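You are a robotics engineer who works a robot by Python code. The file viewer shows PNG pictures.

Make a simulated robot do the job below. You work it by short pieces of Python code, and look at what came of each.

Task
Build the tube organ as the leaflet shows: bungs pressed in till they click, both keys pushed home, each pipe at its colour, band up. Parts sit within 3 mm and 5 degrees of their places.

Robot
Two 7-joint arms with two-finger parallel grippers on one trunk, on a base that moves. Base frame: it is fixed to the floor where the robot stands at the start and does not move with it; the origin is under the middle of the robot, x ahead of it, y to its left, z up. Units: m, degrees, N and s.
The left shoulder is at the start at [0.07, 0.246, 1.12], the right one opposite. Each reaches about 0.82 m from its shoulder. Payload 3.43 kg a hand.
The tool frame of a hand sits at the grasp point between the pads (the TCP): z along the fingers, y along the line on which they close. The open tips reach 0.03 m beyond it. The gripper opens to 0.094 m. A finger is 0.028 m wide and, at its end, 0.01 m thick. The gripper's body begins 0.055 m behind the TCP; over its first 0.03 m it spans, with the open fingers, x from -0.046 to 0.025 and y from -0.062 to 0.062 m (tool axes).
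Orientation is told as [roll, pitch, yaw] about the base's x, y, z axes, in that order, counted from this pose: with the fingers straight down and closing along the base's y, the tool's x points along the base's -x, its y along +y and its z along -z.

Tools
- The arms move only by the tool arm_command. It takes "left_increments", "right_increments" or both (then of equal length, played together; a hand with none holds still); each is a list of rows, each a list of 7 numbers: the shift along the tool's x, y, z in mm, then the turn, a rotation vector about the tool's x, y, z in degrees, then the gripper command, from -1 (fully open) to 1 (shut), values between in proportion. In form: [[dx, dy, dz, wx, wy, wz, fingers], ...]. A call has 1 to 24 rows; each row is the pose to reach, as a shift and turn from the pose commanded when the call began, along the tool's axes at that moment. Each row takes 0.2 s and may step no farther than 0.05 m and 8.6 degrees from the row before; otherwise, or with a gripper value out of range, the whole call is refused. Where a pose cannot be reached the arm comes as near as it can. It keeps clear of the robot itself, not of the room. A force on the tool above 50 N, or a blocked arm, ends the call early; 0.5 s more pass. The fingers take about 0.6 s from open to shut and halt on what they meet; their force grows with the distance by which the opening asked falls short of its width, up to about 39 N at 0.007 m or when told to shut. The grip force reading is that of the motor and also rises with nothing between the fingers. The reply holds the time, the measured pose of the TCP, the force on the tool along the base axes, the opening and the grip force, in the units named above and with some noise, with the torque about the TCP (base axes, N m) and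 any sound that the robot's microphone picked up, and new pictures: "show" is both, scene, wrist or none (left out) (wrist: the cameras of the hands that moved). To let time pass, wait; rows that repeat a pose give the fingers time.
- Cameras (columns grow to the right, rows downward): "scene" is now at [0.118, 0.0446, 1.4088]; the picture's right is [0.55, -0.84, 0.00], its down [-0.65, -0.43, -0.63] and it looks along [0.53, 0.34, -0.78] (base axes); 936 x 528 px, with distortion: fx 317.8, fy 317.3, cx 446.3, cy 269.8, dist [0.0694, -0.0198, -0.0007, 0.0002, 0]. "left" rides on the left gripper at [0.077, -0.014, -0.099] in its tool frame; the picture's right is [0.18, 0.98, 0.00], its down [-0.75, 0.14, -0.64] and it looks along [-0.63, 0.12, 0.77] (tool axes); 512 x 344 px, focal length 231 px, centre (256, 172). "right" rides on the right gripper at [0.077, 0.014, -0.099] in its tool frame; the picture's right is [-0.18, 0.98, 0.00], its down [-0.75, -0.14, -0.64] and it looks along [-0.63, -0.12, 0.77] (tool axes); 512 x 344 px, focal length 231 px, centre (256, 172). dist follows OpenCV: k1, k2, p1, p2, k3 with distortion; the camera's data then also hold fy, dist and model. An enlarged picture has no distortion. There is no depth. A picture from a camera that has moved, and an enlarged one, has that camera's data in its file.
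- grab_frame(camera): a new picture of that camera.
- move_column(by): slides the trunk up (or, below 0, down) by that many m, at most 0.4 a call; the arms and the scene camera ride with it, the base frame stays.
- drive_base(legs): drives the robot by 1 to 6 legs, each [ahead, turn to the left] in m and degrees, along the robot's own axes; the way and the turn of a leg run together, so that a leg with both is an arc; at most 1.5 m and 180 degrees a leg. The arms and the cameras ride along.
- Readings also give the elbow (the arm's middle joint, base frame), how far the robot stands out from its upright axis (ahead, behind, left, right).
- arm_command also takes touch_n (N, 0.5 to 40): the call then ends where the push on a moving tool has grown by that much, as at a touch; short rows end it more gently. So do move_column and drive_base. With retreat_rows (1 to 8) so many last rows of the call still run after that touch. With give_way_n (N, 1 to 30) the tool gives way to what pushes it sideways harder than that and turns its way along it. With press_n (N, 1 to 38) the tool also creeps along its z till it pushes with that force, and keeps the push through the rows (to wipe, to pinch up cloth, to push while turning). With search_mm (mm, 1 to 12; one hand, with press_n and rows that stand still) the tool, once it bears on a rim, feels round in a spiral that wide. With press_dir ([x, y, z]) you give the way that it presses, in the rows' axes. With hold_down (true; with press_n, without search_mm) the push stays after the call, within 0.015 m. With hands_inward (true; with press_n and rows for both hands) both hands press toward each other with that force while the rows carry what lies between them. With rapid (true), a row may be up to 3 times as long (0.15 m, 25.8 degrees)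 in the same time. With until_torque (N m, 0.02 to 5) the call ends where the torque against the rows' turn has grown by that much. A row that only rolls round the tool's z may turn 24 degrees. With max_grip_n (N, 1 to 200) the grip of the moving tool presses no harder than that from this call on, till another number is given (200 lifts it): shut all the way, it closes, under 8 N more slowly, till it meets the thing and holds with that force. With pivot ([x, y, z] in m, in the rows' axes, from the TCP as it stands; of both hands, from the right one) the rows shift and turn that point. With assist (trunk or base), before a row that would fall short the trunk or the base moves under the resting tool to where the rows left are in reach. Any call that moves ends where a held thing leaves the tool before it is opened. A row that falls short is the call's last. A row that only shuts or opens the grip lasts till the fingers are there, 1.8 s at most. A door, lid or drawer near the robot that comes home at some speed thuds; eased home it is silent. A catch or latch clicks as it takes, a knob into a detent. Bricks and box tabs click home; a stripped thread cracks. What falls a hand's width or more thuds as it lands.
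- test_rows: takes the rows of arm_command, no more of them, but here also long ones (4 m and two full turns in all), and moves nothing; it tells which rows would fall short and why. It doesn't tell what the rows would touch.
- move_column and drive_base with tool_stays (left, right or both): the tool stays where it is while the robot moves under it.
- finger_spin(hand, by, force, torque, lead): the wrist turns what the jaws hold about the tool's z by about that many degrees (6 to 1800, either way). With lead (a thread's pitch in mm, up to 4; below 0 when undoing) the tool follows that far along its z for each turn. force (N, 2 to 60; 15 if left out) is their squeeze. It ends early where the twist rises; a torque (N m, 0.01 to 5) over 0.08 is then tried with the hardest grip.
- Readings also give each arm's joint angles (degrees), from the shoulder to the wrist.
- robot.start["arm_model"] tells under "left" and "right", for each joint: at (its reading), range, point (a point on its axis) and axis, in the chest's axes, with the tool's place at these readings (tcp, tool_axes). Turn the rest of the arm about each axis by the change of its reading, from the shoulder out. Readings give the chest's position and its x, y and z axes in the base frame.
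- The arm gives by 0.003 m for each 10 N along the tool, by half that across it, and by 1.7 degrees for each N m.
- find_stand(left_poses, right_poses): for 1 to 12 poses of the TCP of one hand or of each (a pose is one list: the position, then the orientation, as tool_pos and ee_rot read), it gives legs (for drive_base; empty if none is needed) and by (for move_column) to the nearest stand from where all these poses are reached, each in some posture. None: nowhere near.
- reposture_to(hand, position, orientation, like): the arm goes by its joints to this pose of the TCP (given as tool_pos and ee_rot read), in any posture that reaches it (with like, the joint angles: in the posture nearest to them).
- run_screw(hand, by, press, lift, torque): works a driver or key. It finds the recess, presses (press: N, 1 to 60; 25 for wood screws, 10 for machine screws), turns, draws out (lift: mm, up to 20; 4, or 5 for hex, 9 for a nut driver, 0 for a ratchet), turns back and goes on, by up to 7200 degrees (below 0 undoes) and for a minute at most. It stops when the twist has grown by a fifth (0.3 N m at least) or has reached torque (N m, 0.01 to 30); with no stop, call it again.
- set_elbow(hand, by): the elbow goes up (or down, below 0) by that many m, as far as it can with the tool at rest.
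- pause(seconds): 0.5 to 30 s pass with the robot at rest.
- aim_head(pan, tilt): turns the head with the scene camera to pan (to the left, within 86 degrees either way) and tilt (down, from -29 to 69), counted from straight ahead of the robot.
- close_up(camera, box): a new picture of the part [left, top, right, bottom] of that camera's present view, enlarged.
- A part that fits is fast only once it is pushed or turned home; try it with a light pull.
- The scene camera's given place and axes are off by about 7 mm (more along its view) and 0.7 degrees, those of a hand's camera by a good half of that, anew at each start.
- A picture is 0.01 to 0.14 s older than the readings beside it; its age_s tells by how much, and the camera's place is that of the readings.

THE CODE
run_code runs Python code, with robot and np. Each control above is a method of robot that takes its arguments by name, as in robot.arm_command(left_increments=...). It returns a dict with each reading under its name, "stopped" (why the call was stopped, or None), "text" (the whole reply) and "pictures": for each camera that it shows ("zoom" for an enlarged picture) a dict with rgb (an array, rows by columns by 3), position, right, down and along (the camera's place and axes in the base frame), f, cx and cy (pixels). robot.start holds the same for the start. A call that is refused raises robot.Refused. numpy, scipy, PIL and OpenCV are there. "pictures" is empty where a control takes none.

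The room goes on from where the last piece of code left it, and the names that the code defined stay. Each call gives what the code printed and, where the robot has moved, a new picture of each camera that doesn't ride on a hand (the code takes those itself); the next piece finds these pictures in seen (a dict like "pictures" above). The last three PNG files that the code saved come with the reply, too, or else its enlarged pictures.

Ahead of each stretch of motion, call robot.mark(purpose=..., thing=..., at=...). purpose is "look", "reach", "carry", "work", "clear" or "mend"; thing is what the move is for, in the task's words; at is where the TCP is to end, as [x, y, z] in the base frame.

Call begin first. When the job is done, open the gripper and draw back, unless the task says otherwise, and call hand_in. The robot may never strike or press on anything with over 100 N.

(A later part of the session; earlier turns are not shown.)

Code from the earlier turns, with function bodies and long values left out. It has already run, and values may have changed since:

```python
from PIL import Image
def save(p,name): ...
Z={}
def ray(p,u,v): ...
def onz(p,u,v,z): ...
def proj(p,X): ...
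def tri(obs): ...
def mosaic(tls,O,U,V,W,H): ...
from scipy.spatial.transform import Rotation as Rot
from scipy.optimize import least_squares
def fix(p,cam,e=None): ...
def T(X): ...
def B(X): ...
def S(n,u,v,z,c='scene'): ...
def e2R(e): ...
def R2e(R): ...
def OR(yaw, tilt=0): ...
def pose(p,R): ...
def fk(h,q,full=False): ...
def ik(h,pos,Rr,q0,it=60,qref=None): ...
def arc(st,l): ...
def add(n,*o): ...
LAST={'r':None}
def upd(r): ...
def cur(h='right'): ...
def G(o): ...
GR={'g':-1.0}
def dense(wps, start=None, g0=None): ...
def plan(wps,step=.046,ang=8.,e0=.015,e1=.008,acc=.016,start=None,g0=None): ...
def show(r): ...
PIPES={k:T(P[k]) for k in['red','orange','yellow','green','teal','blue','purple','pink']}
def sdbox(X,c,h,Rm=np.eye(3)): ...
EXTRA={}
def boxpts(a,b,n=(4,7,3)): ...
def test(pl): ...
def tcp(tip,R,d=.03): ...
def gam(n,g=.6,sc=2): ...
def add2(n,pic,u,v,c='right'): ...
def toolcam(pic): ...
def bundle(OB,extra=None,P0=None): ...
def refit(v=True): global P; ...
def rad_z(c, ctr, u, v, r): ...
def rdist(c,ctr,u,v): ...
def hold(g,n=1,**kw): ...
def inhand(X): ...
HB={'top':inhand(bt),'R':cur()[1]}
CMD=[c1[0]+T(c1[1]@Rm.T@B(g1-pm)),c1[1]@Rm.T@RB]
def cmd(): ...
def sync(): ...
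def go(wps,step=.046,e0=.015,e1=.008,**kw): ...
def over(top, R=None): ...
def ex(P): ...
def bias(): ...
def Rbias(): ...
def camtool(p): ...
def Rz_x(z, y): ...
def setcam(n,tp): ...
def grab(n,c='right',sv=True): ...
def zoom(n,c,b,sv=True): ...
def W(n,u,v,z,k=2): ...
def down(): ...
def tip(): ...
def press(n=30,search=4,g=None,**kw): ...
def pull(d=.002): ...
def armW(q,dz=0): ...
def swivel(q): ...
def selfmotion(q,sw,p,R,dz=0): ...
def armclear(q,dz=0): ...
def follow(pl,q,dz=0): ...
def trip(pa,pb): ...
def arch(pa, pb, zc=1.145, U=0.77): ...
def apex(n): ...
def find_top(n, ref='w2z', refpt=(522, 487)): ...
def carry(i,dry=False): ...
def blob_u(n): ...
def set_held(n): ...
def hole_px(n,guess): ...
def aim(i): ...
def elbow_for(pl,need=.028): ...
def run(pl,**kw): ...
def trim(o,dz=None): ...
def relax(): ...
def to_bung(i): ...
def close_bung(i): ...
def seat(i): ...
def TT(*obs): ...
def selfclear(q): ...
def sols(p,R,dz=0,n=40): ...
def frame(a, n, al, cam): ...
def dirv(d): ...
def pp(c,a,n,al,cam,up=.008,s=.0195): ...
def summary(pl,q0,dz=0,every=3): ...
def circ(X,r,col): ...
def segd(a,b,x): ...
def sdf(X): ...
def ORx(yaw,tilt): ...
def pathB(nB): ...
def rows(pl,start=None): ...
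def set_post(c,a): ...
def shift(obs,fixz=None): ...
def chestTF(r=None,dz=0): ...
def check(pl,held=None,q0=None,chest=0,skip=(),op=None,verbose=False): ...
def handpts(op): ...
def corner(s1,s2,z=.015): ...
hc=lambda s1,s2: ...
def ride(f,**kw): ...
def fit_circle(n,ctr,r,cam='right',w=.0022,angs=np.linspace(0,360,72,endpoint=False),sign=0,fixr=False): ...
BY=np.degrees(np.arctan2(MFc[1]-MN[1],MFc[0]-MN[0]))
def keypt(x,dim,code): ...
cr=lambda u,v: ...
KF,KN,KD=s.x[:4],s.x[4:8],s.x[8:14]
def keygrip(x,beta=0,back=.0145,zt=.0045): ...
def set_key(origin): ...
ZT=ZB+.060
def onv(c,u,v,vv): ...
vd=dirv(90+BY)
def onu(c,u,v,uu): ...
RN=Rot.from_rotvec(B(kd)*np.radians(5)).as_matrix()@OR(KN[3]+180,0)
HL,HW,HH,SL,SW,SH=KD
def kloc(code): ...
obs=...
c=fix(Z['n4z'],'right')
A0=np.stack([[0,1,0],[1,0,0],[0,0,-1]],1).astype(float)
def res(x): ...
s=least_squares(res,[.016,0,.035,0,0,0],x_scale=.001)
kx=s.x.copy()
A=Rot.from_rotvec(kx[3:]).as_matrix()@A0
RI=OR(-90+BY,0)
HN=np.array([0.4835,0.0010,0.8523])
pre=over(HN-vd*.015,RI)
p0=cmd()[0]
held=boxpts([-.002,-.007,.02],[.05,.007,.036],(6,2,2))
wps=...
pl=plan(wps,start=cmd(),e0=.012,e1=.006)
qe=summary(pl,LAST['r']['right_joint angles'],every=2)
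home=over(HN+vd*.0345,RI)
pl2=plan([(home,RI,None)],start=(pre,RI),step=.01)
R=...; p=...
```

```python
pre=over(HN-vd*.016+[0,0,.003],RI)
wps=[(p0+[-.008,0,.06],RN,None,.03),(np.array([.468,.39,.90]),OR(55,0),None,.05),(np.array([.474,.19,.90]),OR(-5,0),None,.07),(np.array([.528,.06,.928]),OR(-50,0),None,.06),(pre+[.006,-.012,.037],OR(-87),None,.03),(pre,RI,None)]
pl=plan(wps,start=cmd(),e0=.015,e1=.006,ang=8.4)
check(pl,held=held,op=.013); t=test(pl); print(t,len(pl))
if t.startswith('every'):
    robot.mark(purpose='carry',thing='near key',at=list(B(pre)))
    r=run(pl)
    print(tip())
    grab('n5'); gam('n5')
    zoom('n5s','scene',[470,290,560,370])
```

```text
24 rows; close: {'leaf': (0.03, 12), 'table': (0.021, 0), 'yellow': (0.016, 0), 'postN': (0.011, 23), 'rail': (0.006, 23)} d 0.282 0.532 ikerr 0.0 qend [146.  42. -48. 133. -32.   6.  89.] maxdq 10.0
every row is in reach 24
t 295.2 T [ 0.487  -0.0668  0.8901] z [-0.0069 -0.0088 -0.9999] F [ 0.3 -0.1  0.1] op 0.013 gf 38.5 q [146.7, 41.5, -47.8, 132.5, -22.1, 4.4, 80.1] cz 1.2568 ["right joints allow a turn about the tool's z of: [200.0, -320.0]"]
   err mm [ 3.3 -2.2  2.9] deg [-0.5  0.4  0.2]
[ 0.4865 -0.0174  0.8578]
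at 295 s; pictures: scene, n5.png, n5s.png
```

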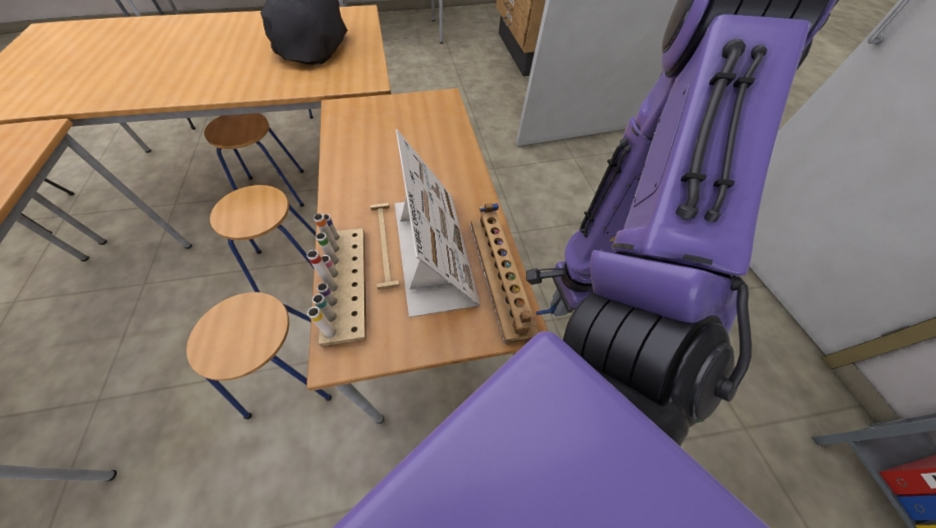

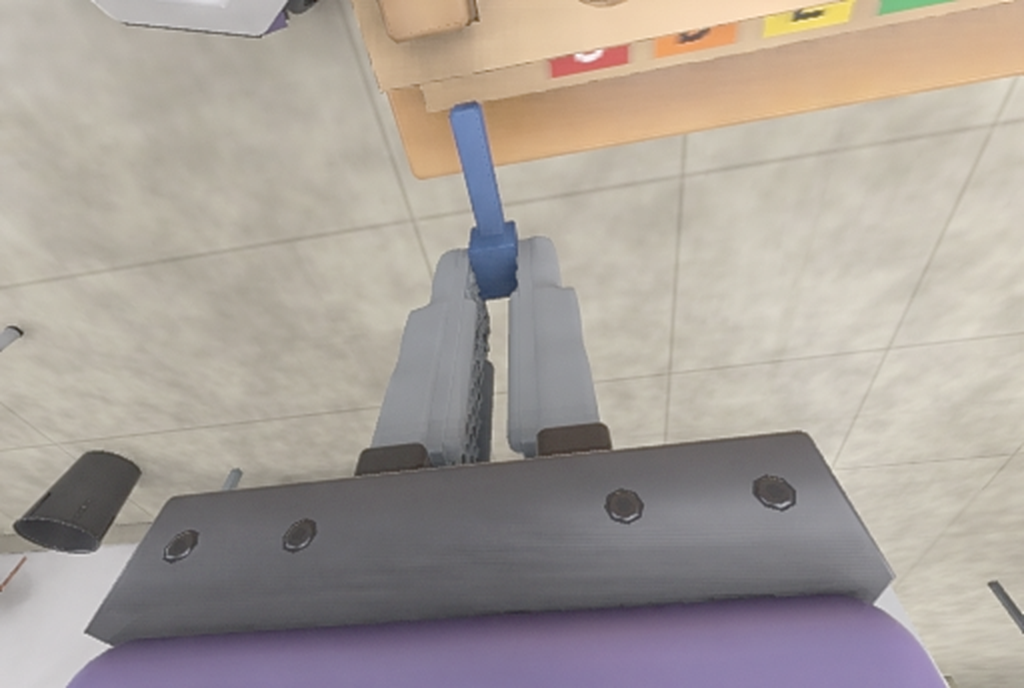

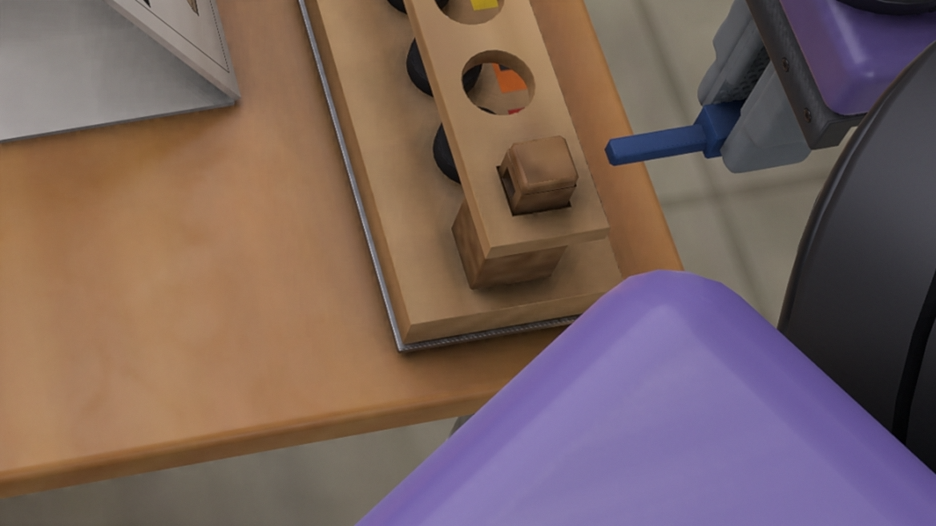

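```python
zoom('n6z','right',[170,0,330,107],sv=False); gam('n6z',g=1.3)
c=fix(Z['n6z'],'right')
im=Image.open('n6z.png').convert('RGB'); from PIL import ImageDraw; d=ImageDraw.Draw(im)
p,R=cur()
pts=[[.4835+s*.011,.001,.867] for s in(-1,1)]+[[.4835+s*.011,.001,ZT] for s in(-1,1)]+[[.462,-.0105,ZT],[.53,-.0105,ZT],[.5259,.0118-.0134,ZT]]+[p+T(R@(kx[:3]+A@kloc(cd))) for cd in[('s',1,1,1),('s',1,-1,1),('h',1,1,1)]]
for X in pts:
    u,v=proj(c,B(np.array(X)))*2; d.ellipse([u-3,v-3,u+3,v+3],outline='lime'); print(np.round(X,4),round(u),round(v))
im.save('n6z.png')
zoom('n6s','scene',[510,298,560,328])
```

```text
[0.4725 0.001  0.867 ] 120 126
[0.4945 0.001  0.867 ] 438 58
[0.4725 0.001  0.8468] 179 86
[0.4945 0.001  0.8468] 455 26
[ 0.462  -0.0105  0.8468] 104 275
[ 0.53   -0.0105  0.8468] 929 109
[ 0.5259 -0.0016  0.8468] 873 -20
[ 0.4828 -0.0178  0.8611] 349 370
[ 0.4899 -0.0177  0.861 ] 438 352
[ 0.4801 -0.0521  0.869 ] 410 810
at 295 s; pictures: n6z.png, n6s.png
```

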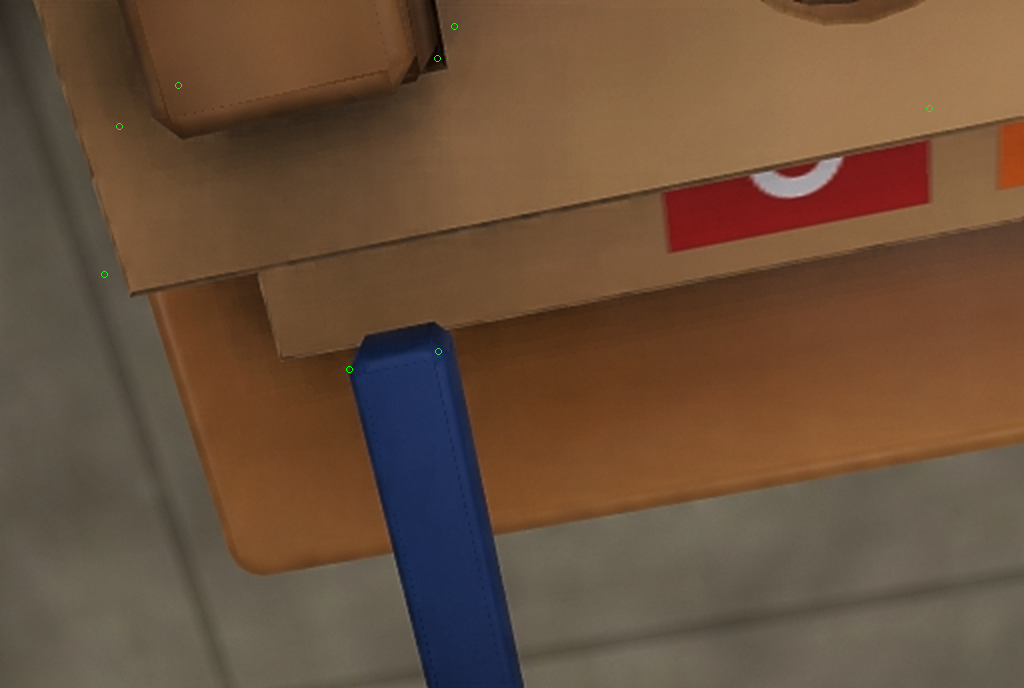

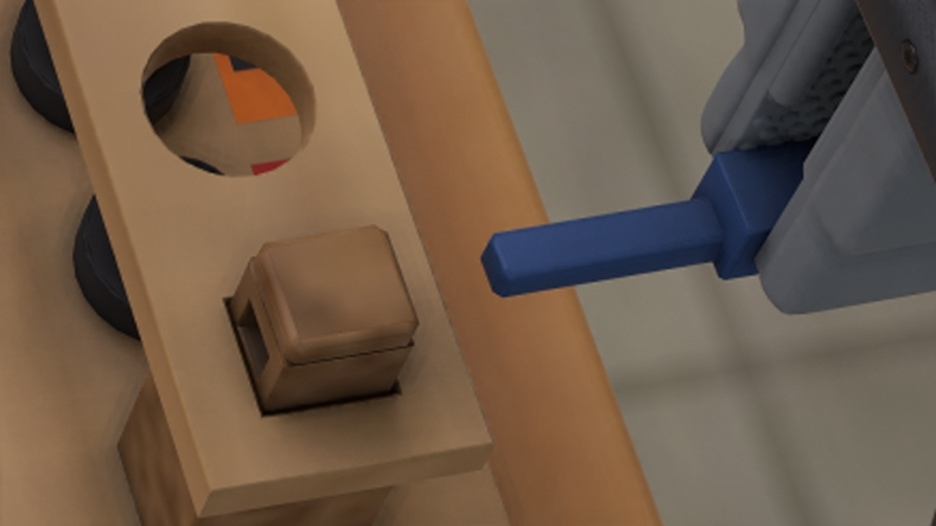

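```python
for nm,u,v,z in [('postL',183,138,.865),('postR',398,93,.865),('pl2',153,118,.865),('pr2',416,60,.865),('sqR',447,68,ZT),('railcorner',131,296,ZT),('railedge',1000,124,ZT),('hole edge',850,25,ZT)]:
    print(nm,W('n6z',u,v,z))
for nm,u,v,z in [('sq back near',263,416,ZT),('sq back far',223,298,ZT),('sq front near',400,393,ZT),('rail front corner',492,440,ZT),('rail back corner',210,490,ZT)]:
    print(nm,S('n6s',u,v,z))
print(fit_circle('n6s',[.5259,.0118,ZT],.0134,cam='scene'))
p,R=cur()
for cd in[('s',1,1,1),('s',1,-1,1),('s',1,1,0),('s',1,-1,0),('h',1,1,1),('h',1,-1,1),('h',1,1,0)]:
    X=p+T(R@(kx[:3]+A@kloc(cd))); print(cd,X,proj(fix(Z['n6s'],'scene'),B(X)).round())
print(proj(fix(Z['n6s'],'scene'),B(np.array([W('n6z',131,296,ZT),W('n6z',183,138,.865),W('n6z',398,93,.865)]))).round())
```

```text
postL [ 0.476  -0.0006  0.865 ]
postR [ 0.4912 -0.0006  0.865 ]
pl2 [0.4744 0.0009 0.865 ]
pr2 [0.4929 0.001  0.865 ]
sqR [ 0.4933 -0.0015  0.8468]
railcorner [ 0.4636 -0.0124  0.8468]
railedge [ 0.5355 -0.0125  0.8468]
hole edge [ 0.5241 -0.0041  0.8468]
sq back near [0.4734 0.0216 0.8468]
sq back far [0.493  0.0218 0.8468]
sq front near [0.4734 0.0004 0.8468]
rail front corner [ 0.4638 -0.0108  0.8468]
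rail back corner [0.4635 0.0329 0.8468]
(array([0.5253, 0.011 , 0.8468]), np.float64(0.013429249807339115), 5.3955149083933195e-05)
('s', 1, 1, 1) [ 0.4828 -0.0178  0.8611] [519. 277.]
('s', 1, -1, 1) [ 0.4899 -0.0177  0.861 ] [502. 234.]
('s', 1, 1, 0) [ 0.4828 -0.0178  0.8539] [507. 297.]
('s', 1, -1, 0) [ 0.4899 -0.0177  0.8539] [491. 255.]
('h', 1, 1, 1) [ 0.4801 -0.0521  0.869 ] [760. 233.]
('h', 1, -1, 1) [ 0.4935 -0.052   0.869 ] [727. 153.]
('h', 1, 1, 0) [ 0.48   -0.0521  0.8538] [732. 278.]
[[503. 439.]
 [428. 325.]
 [395. 232.]]
at 295 s; pictures: none, as the robot has not moved
```

```python
HB['top']=np.array([.0496,.0004,.0319]); HN=np.array([0.4836,-0.0006,0.8523])
robot.mark(purpose='work',thing='near key',at=list(B(over(HN+vd*.0345,RI))))
CMD[0],CMD[1]=cur()[0].copy(),cur()[1].copy()
tg=over(HN-vd*.003+[0,0,.0004],RI)
r=go([(tg,RI,None)],step=.008,e0=.005,e1=.004,touch_n=4)
print(tip()-HN, r['stopped'])
zoom('n7z','right',[170,0,330,107],sv=False); gam('n7z',g=1.2)
zoom('n7s','scene',[510,298,560,328])
```

```text
t 297.1 T [ 0.4832 -0.0533  0.884 ] z [-0.0035  0.0087 -1.    ] F [ 0.2  0.5 -0.6] op 0.013 gf 38.6 q [144.8, 41.8, -45.5, 133.5, -21.7, 6.8, 79.8] cz 1.2567 ["right joints allow a turn about the tool's z of: [190.0, -320.0]"]
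   err mm [-0.1 -0.1 -0.6] deg [0.5 0.2 0.3]
[-0.0004 -0.0028  0.0002] None
at 297 s; pictures: scene, n7z.png, n7s.png
```

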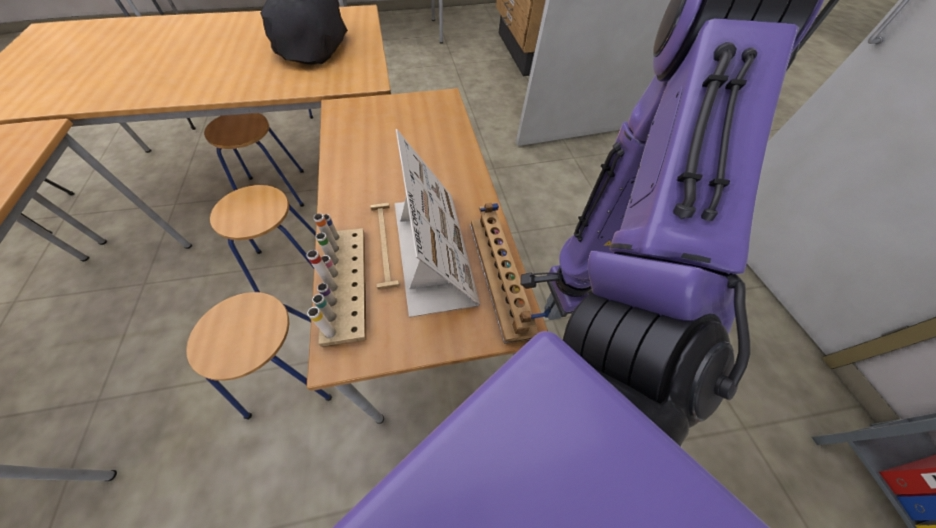

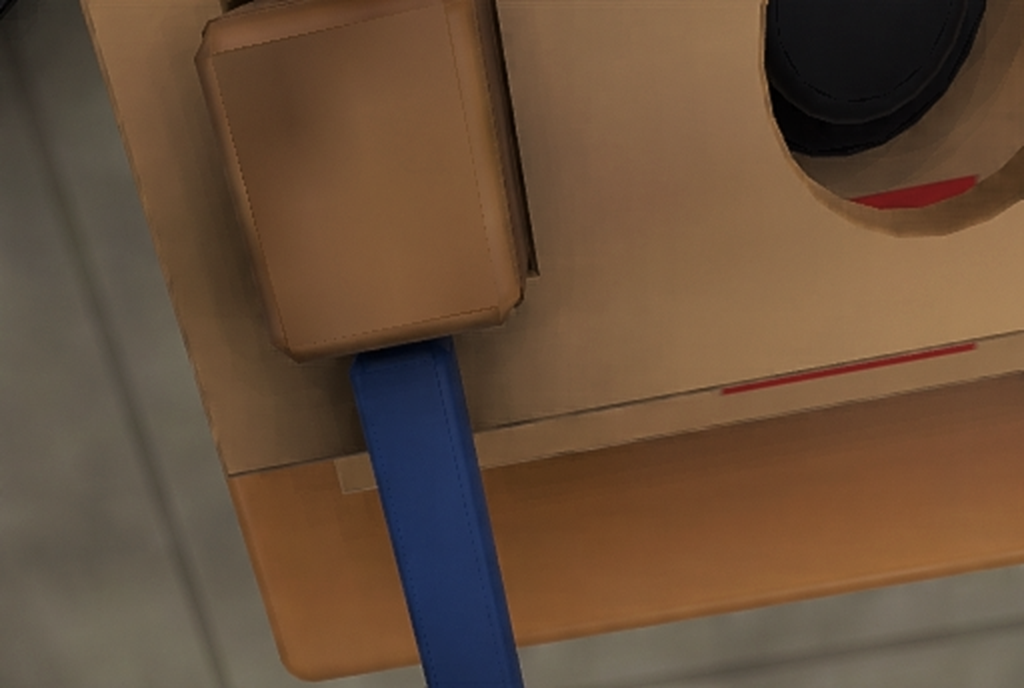

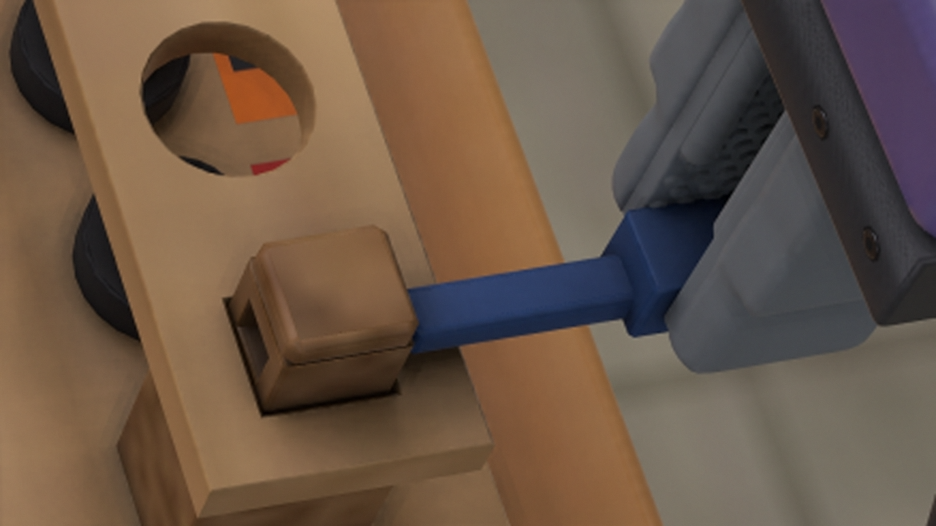

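```python
a=(W('n7z',298,362,.865)+W('n7z',503,324,.865))/2; b=(W('n7z',364,368,.8563)+W('n7z',436,354,.8563))/2; print(a,b,b-a)
du=float(np.clip(a[0]-b[0],-.001,.001))
t0=cmd()[0]; L=.0345-(tip()-HN)@vd
print(du,L)
pl=[(t0+[du,0,0]+vd*s,RI,GR['g']) for s in np.r_[.002,np.linspace(.004,L-.001,12)]]
r=run(pl,touch_n=4); print(r['stopped'],tip()-HN)
zoom('n8z','right',[170,30,330,137],sv=False); gam('n8z',g=1.0)
zoom('n8s','scene',[505,298,555,328])
```

```text
[ 0.4845 -0.0007  0.865 ] [ 0.4831 -0.0038  0.8563] [-0.0015 -0.003  -0.0087]
0.001 0.037275120580435014
t 298.5 T [ 0.4842 -0.0458  0.8842] z [-0.0018  0.007  -1.    ] F [-0.2 -0.5 -1.2] op 0.013 gf 39.3 q [143.5, 40.6, -43.6, 134.0, -20.5, 7.3, 80.1] cz 1.2567 ["right joints allow a turn about the tool's z of: [190.0, -320.0]", "stopped in row 5 (right hand): the force on the tool changed by as much as was asked; the commanded pose now lies on the row's line, as far along as the tool got"]
   err mm [  0.  -28.9  -0.4] deg [0.4 0.1 0.3]
stopped in row 5 (right hand): the force on the tool changed by as much as was asked; the commanded pose now lies on the row's line, as far along as the tool got [0.0007 0.0046 0.0003]
at 299 s; pictures: scene, n8z.png, n8s.png
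```

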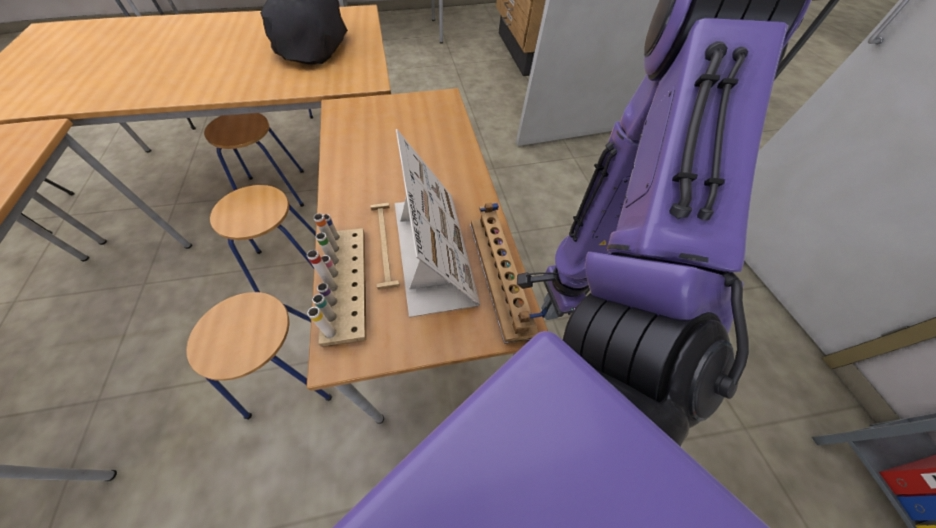

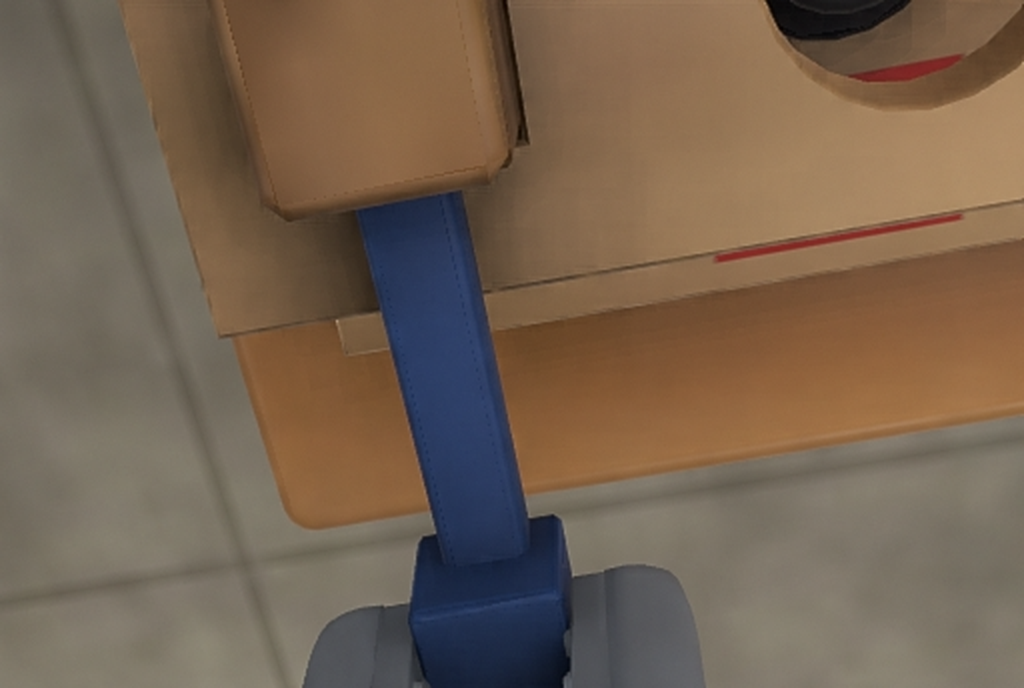

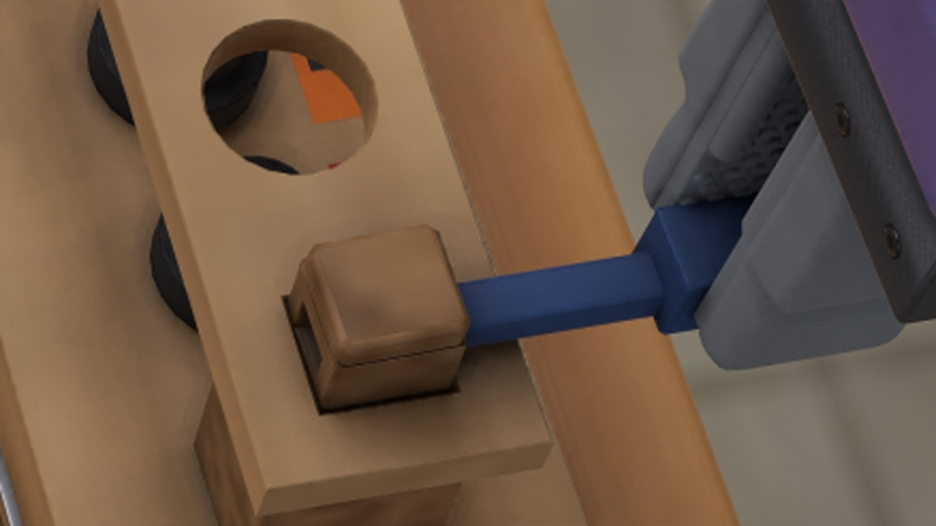

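```python
a=(W('n8z',288,220,.865)+W('n8z',492,181,.865))/2; b=(W('n8z',367,218,.8563)+W('n8z',444,201,.8563))/2; print(a,b,b-a)
zoom('n9s','scene',[516,307,542,323]); gam('n9s',g=.6,sc=1)
zoom('n9t','scene',[470,290,560,370])
r=upd(robot.pause(seconds=0.5)) if False else None
print(LAST['r']['right_force'],LAST['r']['right_wrist_torque'])
im=np.abs(Z['n9t']['rgb'].astype(int)-Z['n5s']['rgb'].astype(int)).clip(0,80)*3; Image.fromarray(im.astype(np.uint8)).save('diff.png')
```

```text
[0.4841 0.0037 0.865 ] [0.4839 0.0008 0.8563] [-0.0002 -0.0029 -0.0087]
[-0.1, -0.5, -1.2] [-0.08, -0.01, -0.01]
at 299 s; pictures: n9s.png, n9t.png, diff.png
```

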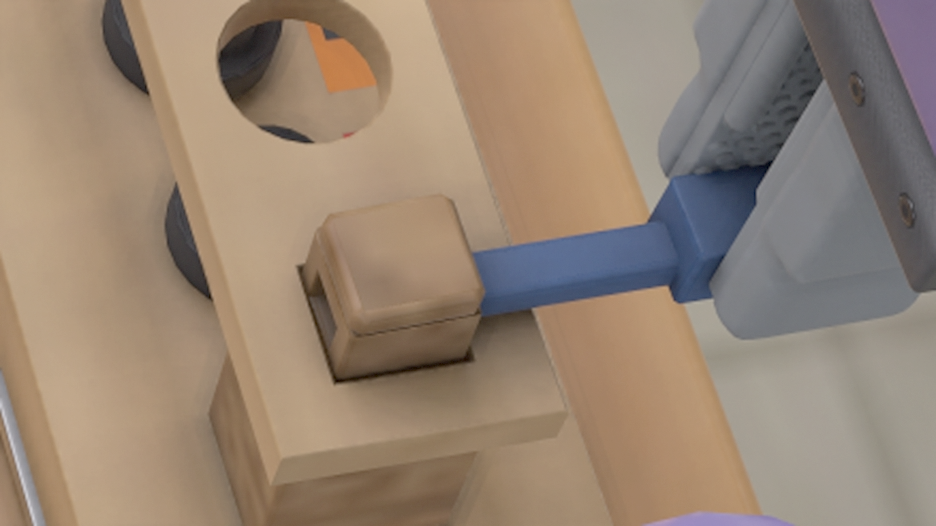

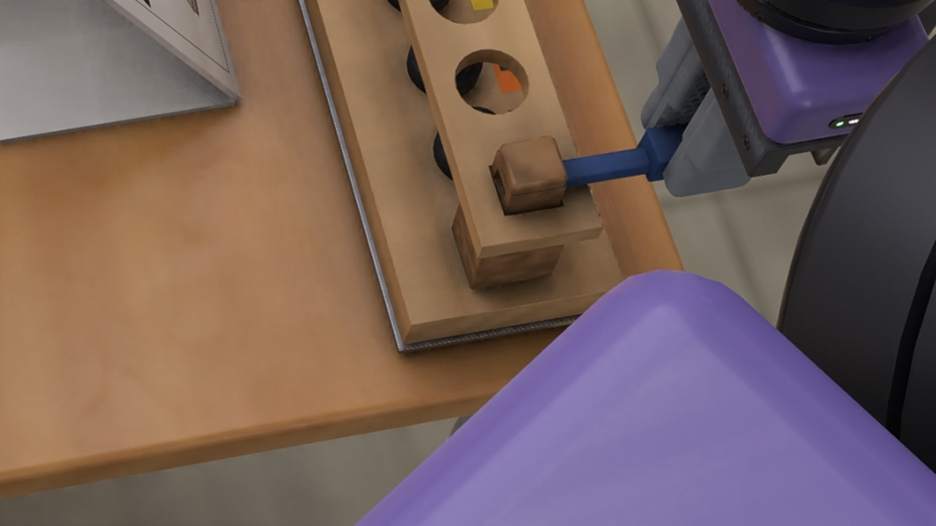

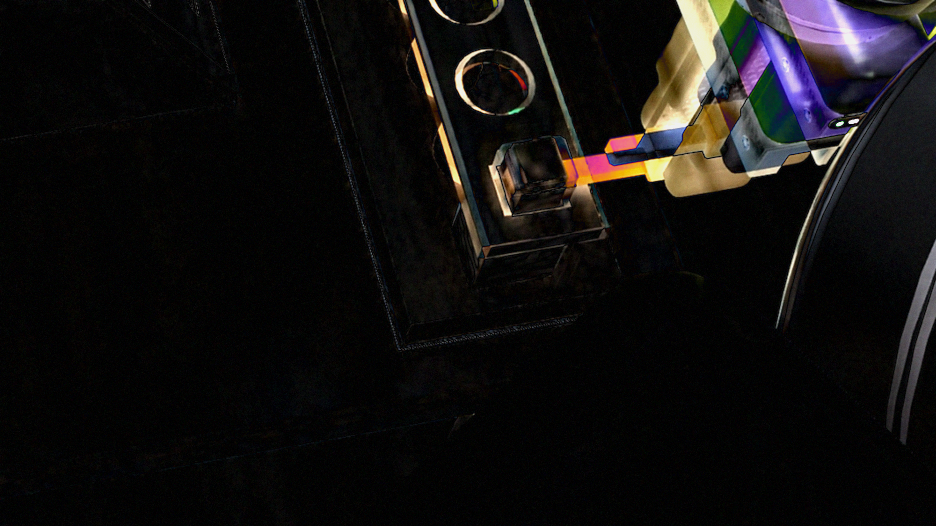

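```python
def crop(n,b,k=4,g=.55,out=None):
    im=(255*(Z[n]['rgb']/255.)**g).astype(np.uint8); Image.fromarray(im).crop(b).resize(((b[2]-b[0])*k,(b[3]-b[1])*k),Image.BICUBIC).save((out or n+'c')+'.png')
crop('n7s',(210,215,470,425),4); crop('n9s',(280,185,540,395),4)
print(T(fix(Z['n7s'],'scene')['position']))
```

```text
[0.2081 0.2463 1.537 ]
at 299 s; pictures: n7sc.png, n9sc.png
```

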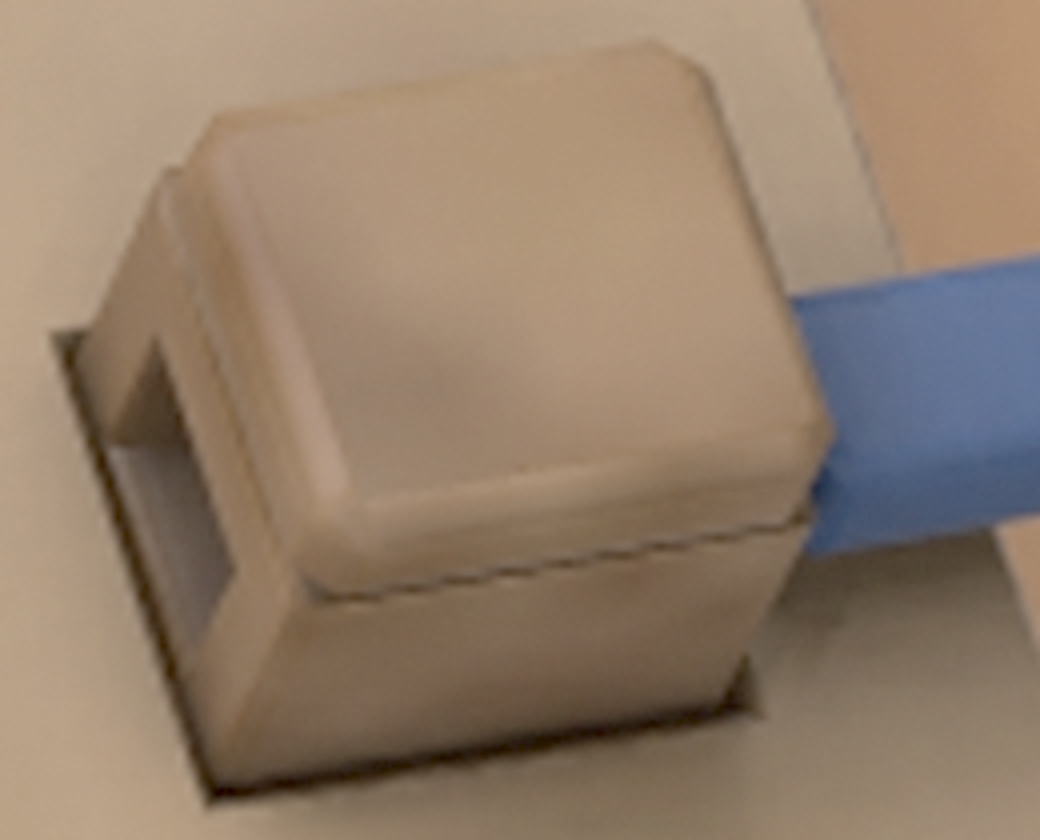

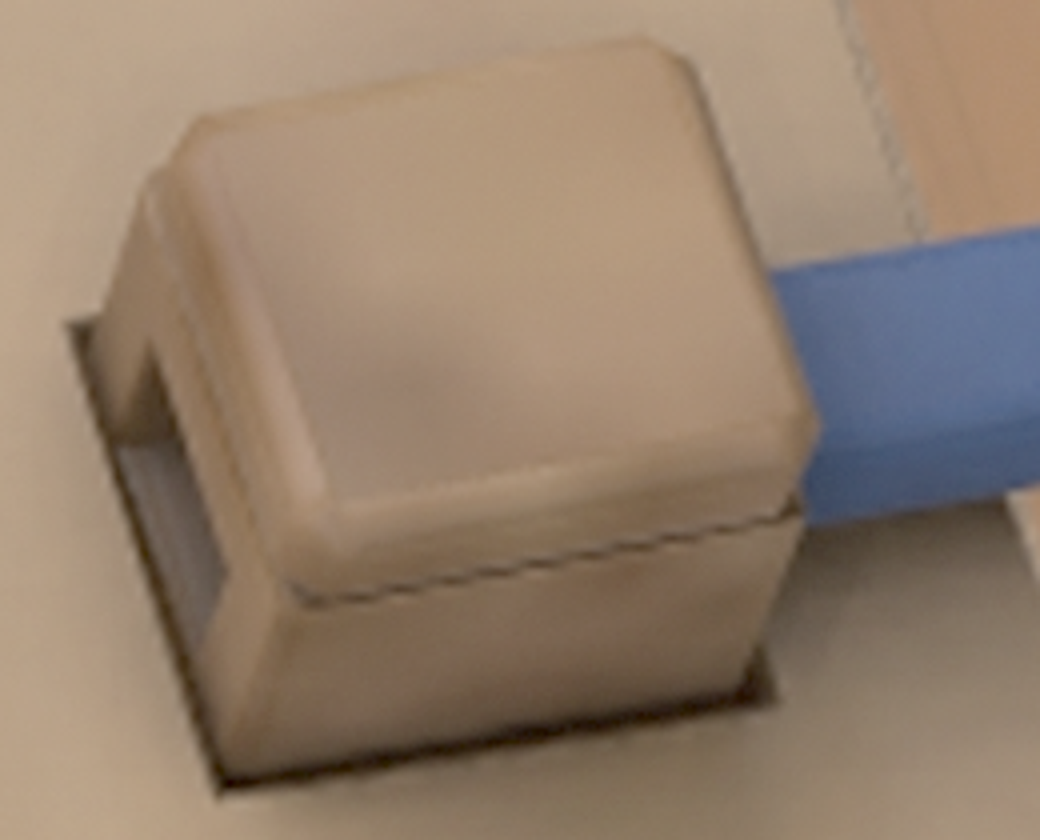

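```python
robot.mark(purpose='work',thing='near key',at=list(B(over(HN+vd*.0345,RI))))
t0,Rc=cmd(); 
r=run([(t0+[-.0002,-.0008,-.0013],Rc,GR['g'])]*2); print(r.get('right_mean force'),r['right_wrist_torque'],tip()-HN)
zoom('n10s','scene',[505,298,555,328])
```

```text
t 299.0 T [ 0.484  -0.0471  0.8836] z [-0.0018  0.0087 -1.    ] F [ 0.   0.2 -0.3] op 0.013 gf 39.2 q [143.6, 41.1, -43.9, 133.7, -20.8, 7.2, 80.0] cz 1.2568 ["right joints allow a turn about the tool's z of: [190.0, -320.0]"]
   err mm [-0.  -0.5  0.7] deg [ 0.1  0.  -0. ]
None [-0.01, -0.05, 0.01] [ 0.0004  0.0034 -0.0002]
at 299 s; pictures: scene, n10s.png
```

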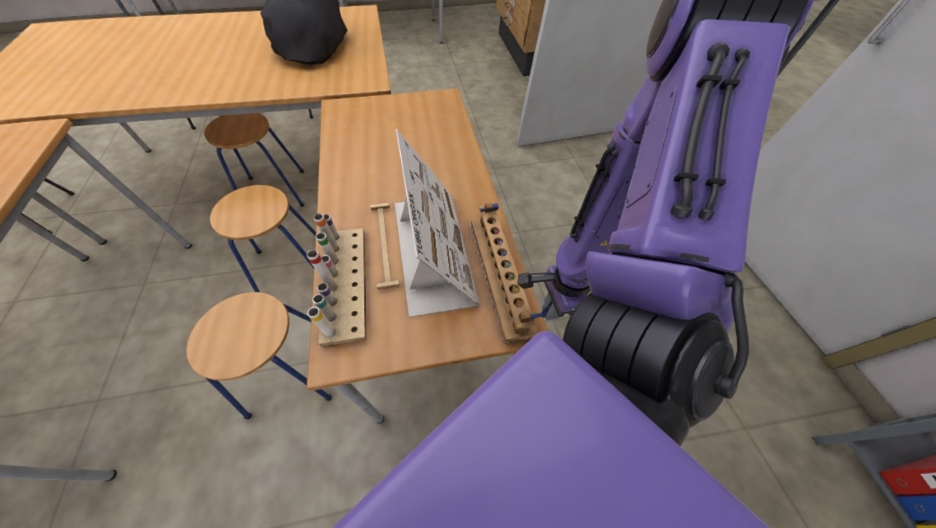

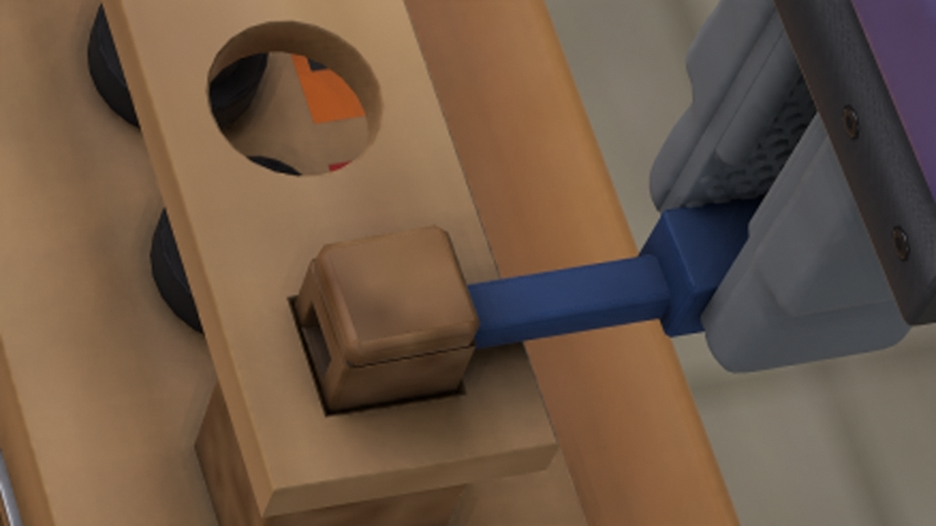

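```python
t0,Rc=cmd(); L=.0345-(tip()-HN)@vd
pl=[(t0+vd*s+[0,0,-.0002],Rc,GR['g']) for s in np.r_[.0015,.003,np.linspace(.0055,L+.0005,9)]]
r=run(pl,touch_n=3); print(r['stopped'],tip()-HN,r['right_wrist_torque'])
zoom('n11z','right',[170,30,330,137],sv=False); gam('n11z',g=1.0)
zoom('n11s','scene',[505,298,555,328])
```

```text
t 300.8 T [ 0.4841 -0.0371  0.8812] z [-0.0018  0.0087 -1.    ] F [-0.3 -1.   0.9] op 0.013 gf 39.6 q [141.9, 40.2, -41.6, 134.1, -19.6, 8.2, 80.2] cz 1.2567 ["right joints allow a turn about the tool's z of: [190.0, -320.0]", "stopped in row 6 (right hand): the force on the tool changed by as much as was asked; the commanded pose now lies on the row's line, as far along as the tool got"]
   err mm [  0.1 -22.1  -1.5] deg [ 0.1  0.  -0. ]
stopped in row 6 (right hand): the force on the tool changed by as much as was asked; the commanded pose now lies on the row's line, as far along as the tool got [ 0.0006  0.0134 -0.0026] [0.04, 0.0, -0.05]
at 301 s; pictures: scene, n11z.png, n11s.png
```

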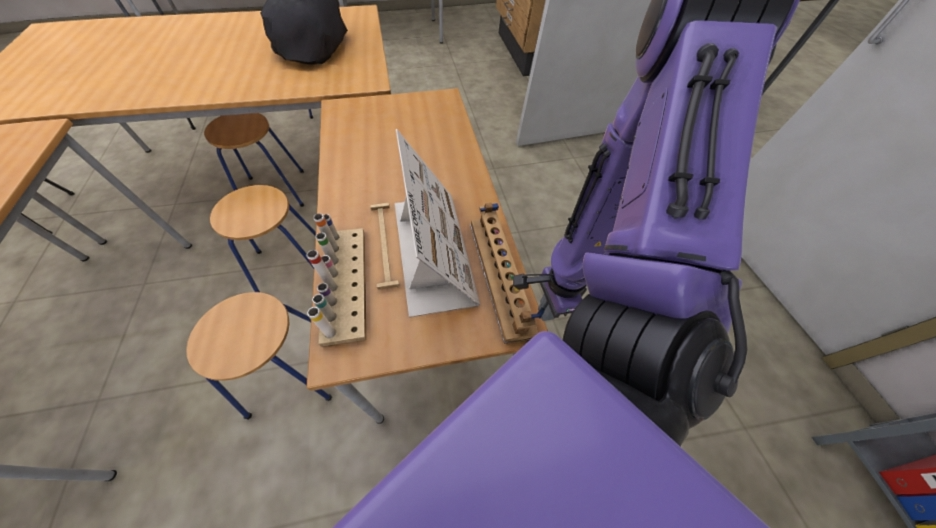

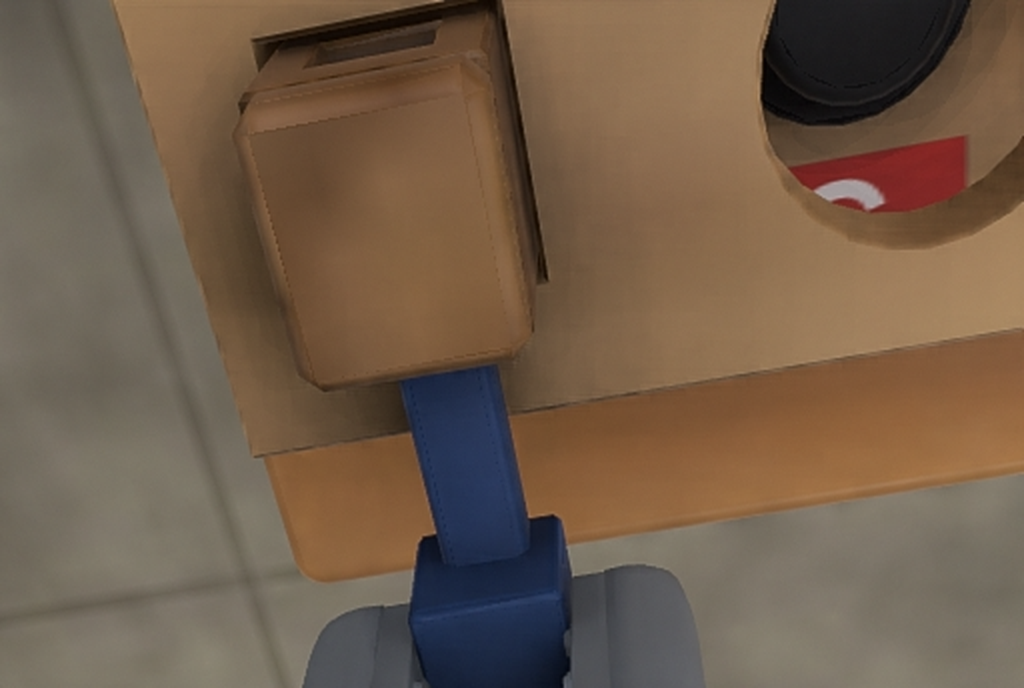

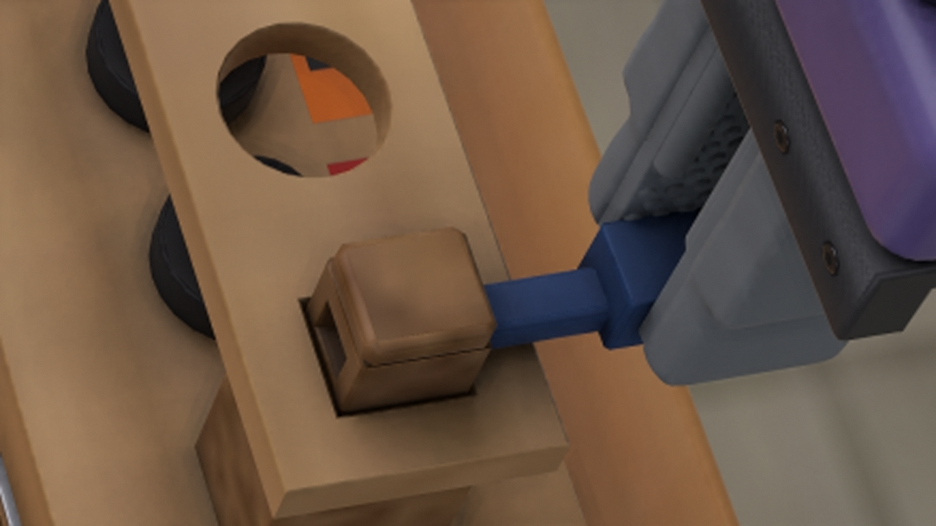

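```python
t0,Rc=cmd(); L=.0345-(tip()-HN)@vd
pl=[(t0+vd*s+[-.0002,0,z],Rc,GR['g']) for s,z in zip(np.r_[.0005,.002,np.linspace(.005,L+.003,7)],[.0013,.0016]+[.0016]*7)]
r=run(pl,touch_n=4); print(r['stopped'],tip()-HN,r['right_wrist_torque'])
zoom('n12z','right',[170,40,330,147],sv=False); gam('n12z',g=1.0)
zoom('n12s','scene',[505,298,555,328])
```

```text
t 302.4 T [ 0.4829 -0.0326  0.8836] z [-0.      0.0035 -1.    ] F [ 0.2  0.3 -0.8] op 0.013 gf 39.0 q [140.8, 38.7, -40.1, 135.0, -18.5, 9.1, 80.5] cz 1.2567 ["right joints allow a turn about the tool's z of: [190.0, -320.0]", "stopped in row 6 (right hand): the force on the tool changed by as much as was asked; the commanded pose now lies on the row's line, as far along as the tool got"]
   err mm [ -1.  -19.6   0.8] deg [-0.3 -0.1 -0. ]
stopped in row 6 (right hand): the force on the tool changed by as much as was asked; the commanded pose now lies on the row's line, as far along as the tool got [-0.0006  0.0177 -0.0004] [-0.02, -0.01, -0.01]
at 302 s; pictures: scene, n12z.png, n12s.png
```

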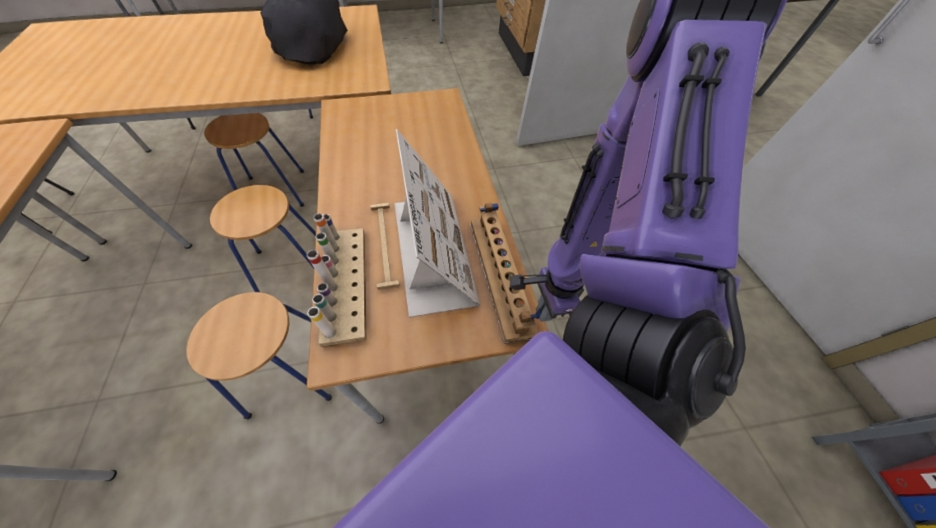

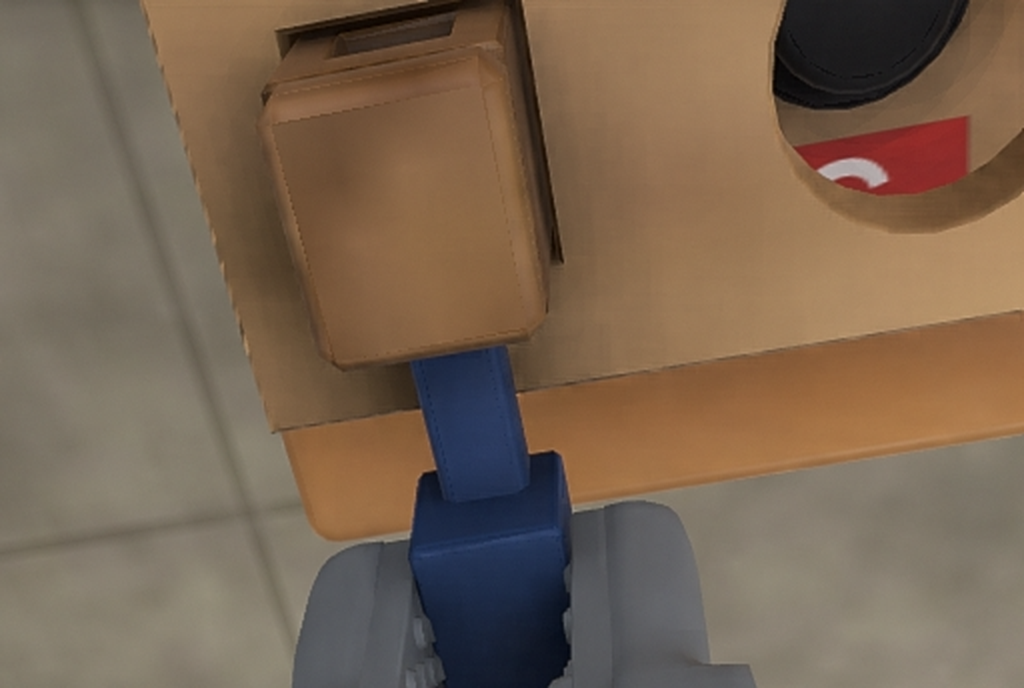

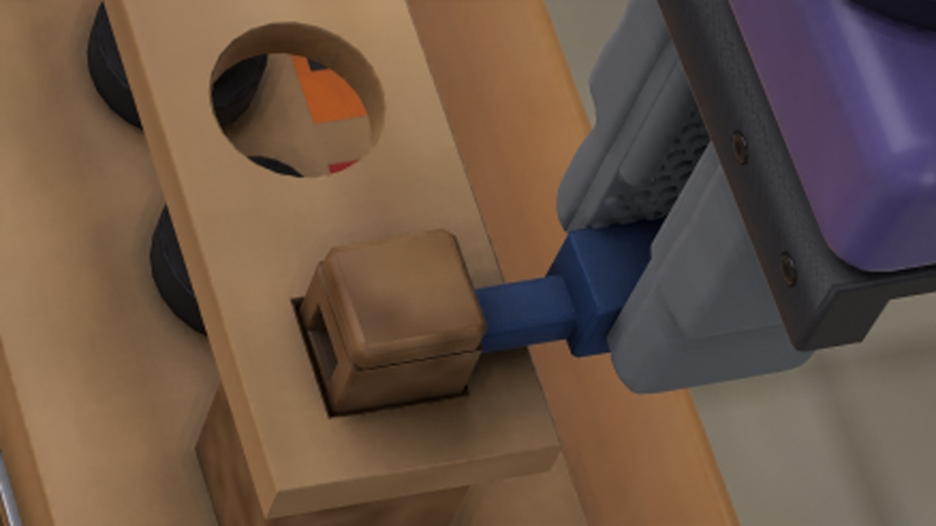

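```python
want=np.array([.0001,0,-.0014])
for k in range(6):
    e=tip()-HN; rem=.0345-e[1]
    if rem<.0003: break
    t0,Rc=cmd(); d=(want-e)*.6; d[1]=0; s=min(.0045,rem+.0008)
    r=run([(t0+d+vd*s*.4,Rc,GR['g']),(t0+d+vd*s,Rc,GR['g'])],touch_n=4); print('  >>',tip()-HN,r['right_wrist_torque'])
    if r['stopped']: break
zoom('n13z','right',[170,50,330,157],sv=False); gam('n13z',g=1.0)
zoom('n13s','scene',[505,298,555,328])
```

```text
t 303.3 T [ 0.4846 -0.028   0.8824] z [-0.0035  0.0017 -1.    ] F [-0.6 -0.2  0.8] op 0.013 gf 39.0 q [139.9, 38.1, -38.9, 135.1, -17.8, 9.4, 80.8] cz 1.2568 ["right joints allow a turn about the tool's z of: [190.0, -320.0]"]
   err mm [ 1.2  0.1 -0.6] deg [-0.1  0.2 -0.1]
  >> [ 0.001   0.0223 -0.0017] [-0.03, -0.01, 0.0]
t 304.4 T [ 0.4849 -0.0263  0.882 ] z [-0.0017 -0.     -1.    ] F [ 0.3 -0.9  0.5] op 0.013 gf 38.7 q [139.7, 37.5, -38.5, 135.3, -17.3, 9.5, 80.9] cz 1.2567 ["right joints allow a turn about the tool's z of: [190.0, -320.0]", "stopped in row 2 (right hand): the force on the tool changed by as much as was asked; the commanded pose now lies on the row's line, as far along as the tool got"]
   err mm [ 2.1 -2.7 -1.2] deg [-0.2  0.1 -0.1]
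  >> [ 0.0014  0.0239 -0.0022] [-0.11, -0.02, -0.03]
at 304 s; pictures: scene, n13z.png, n13s.png
```

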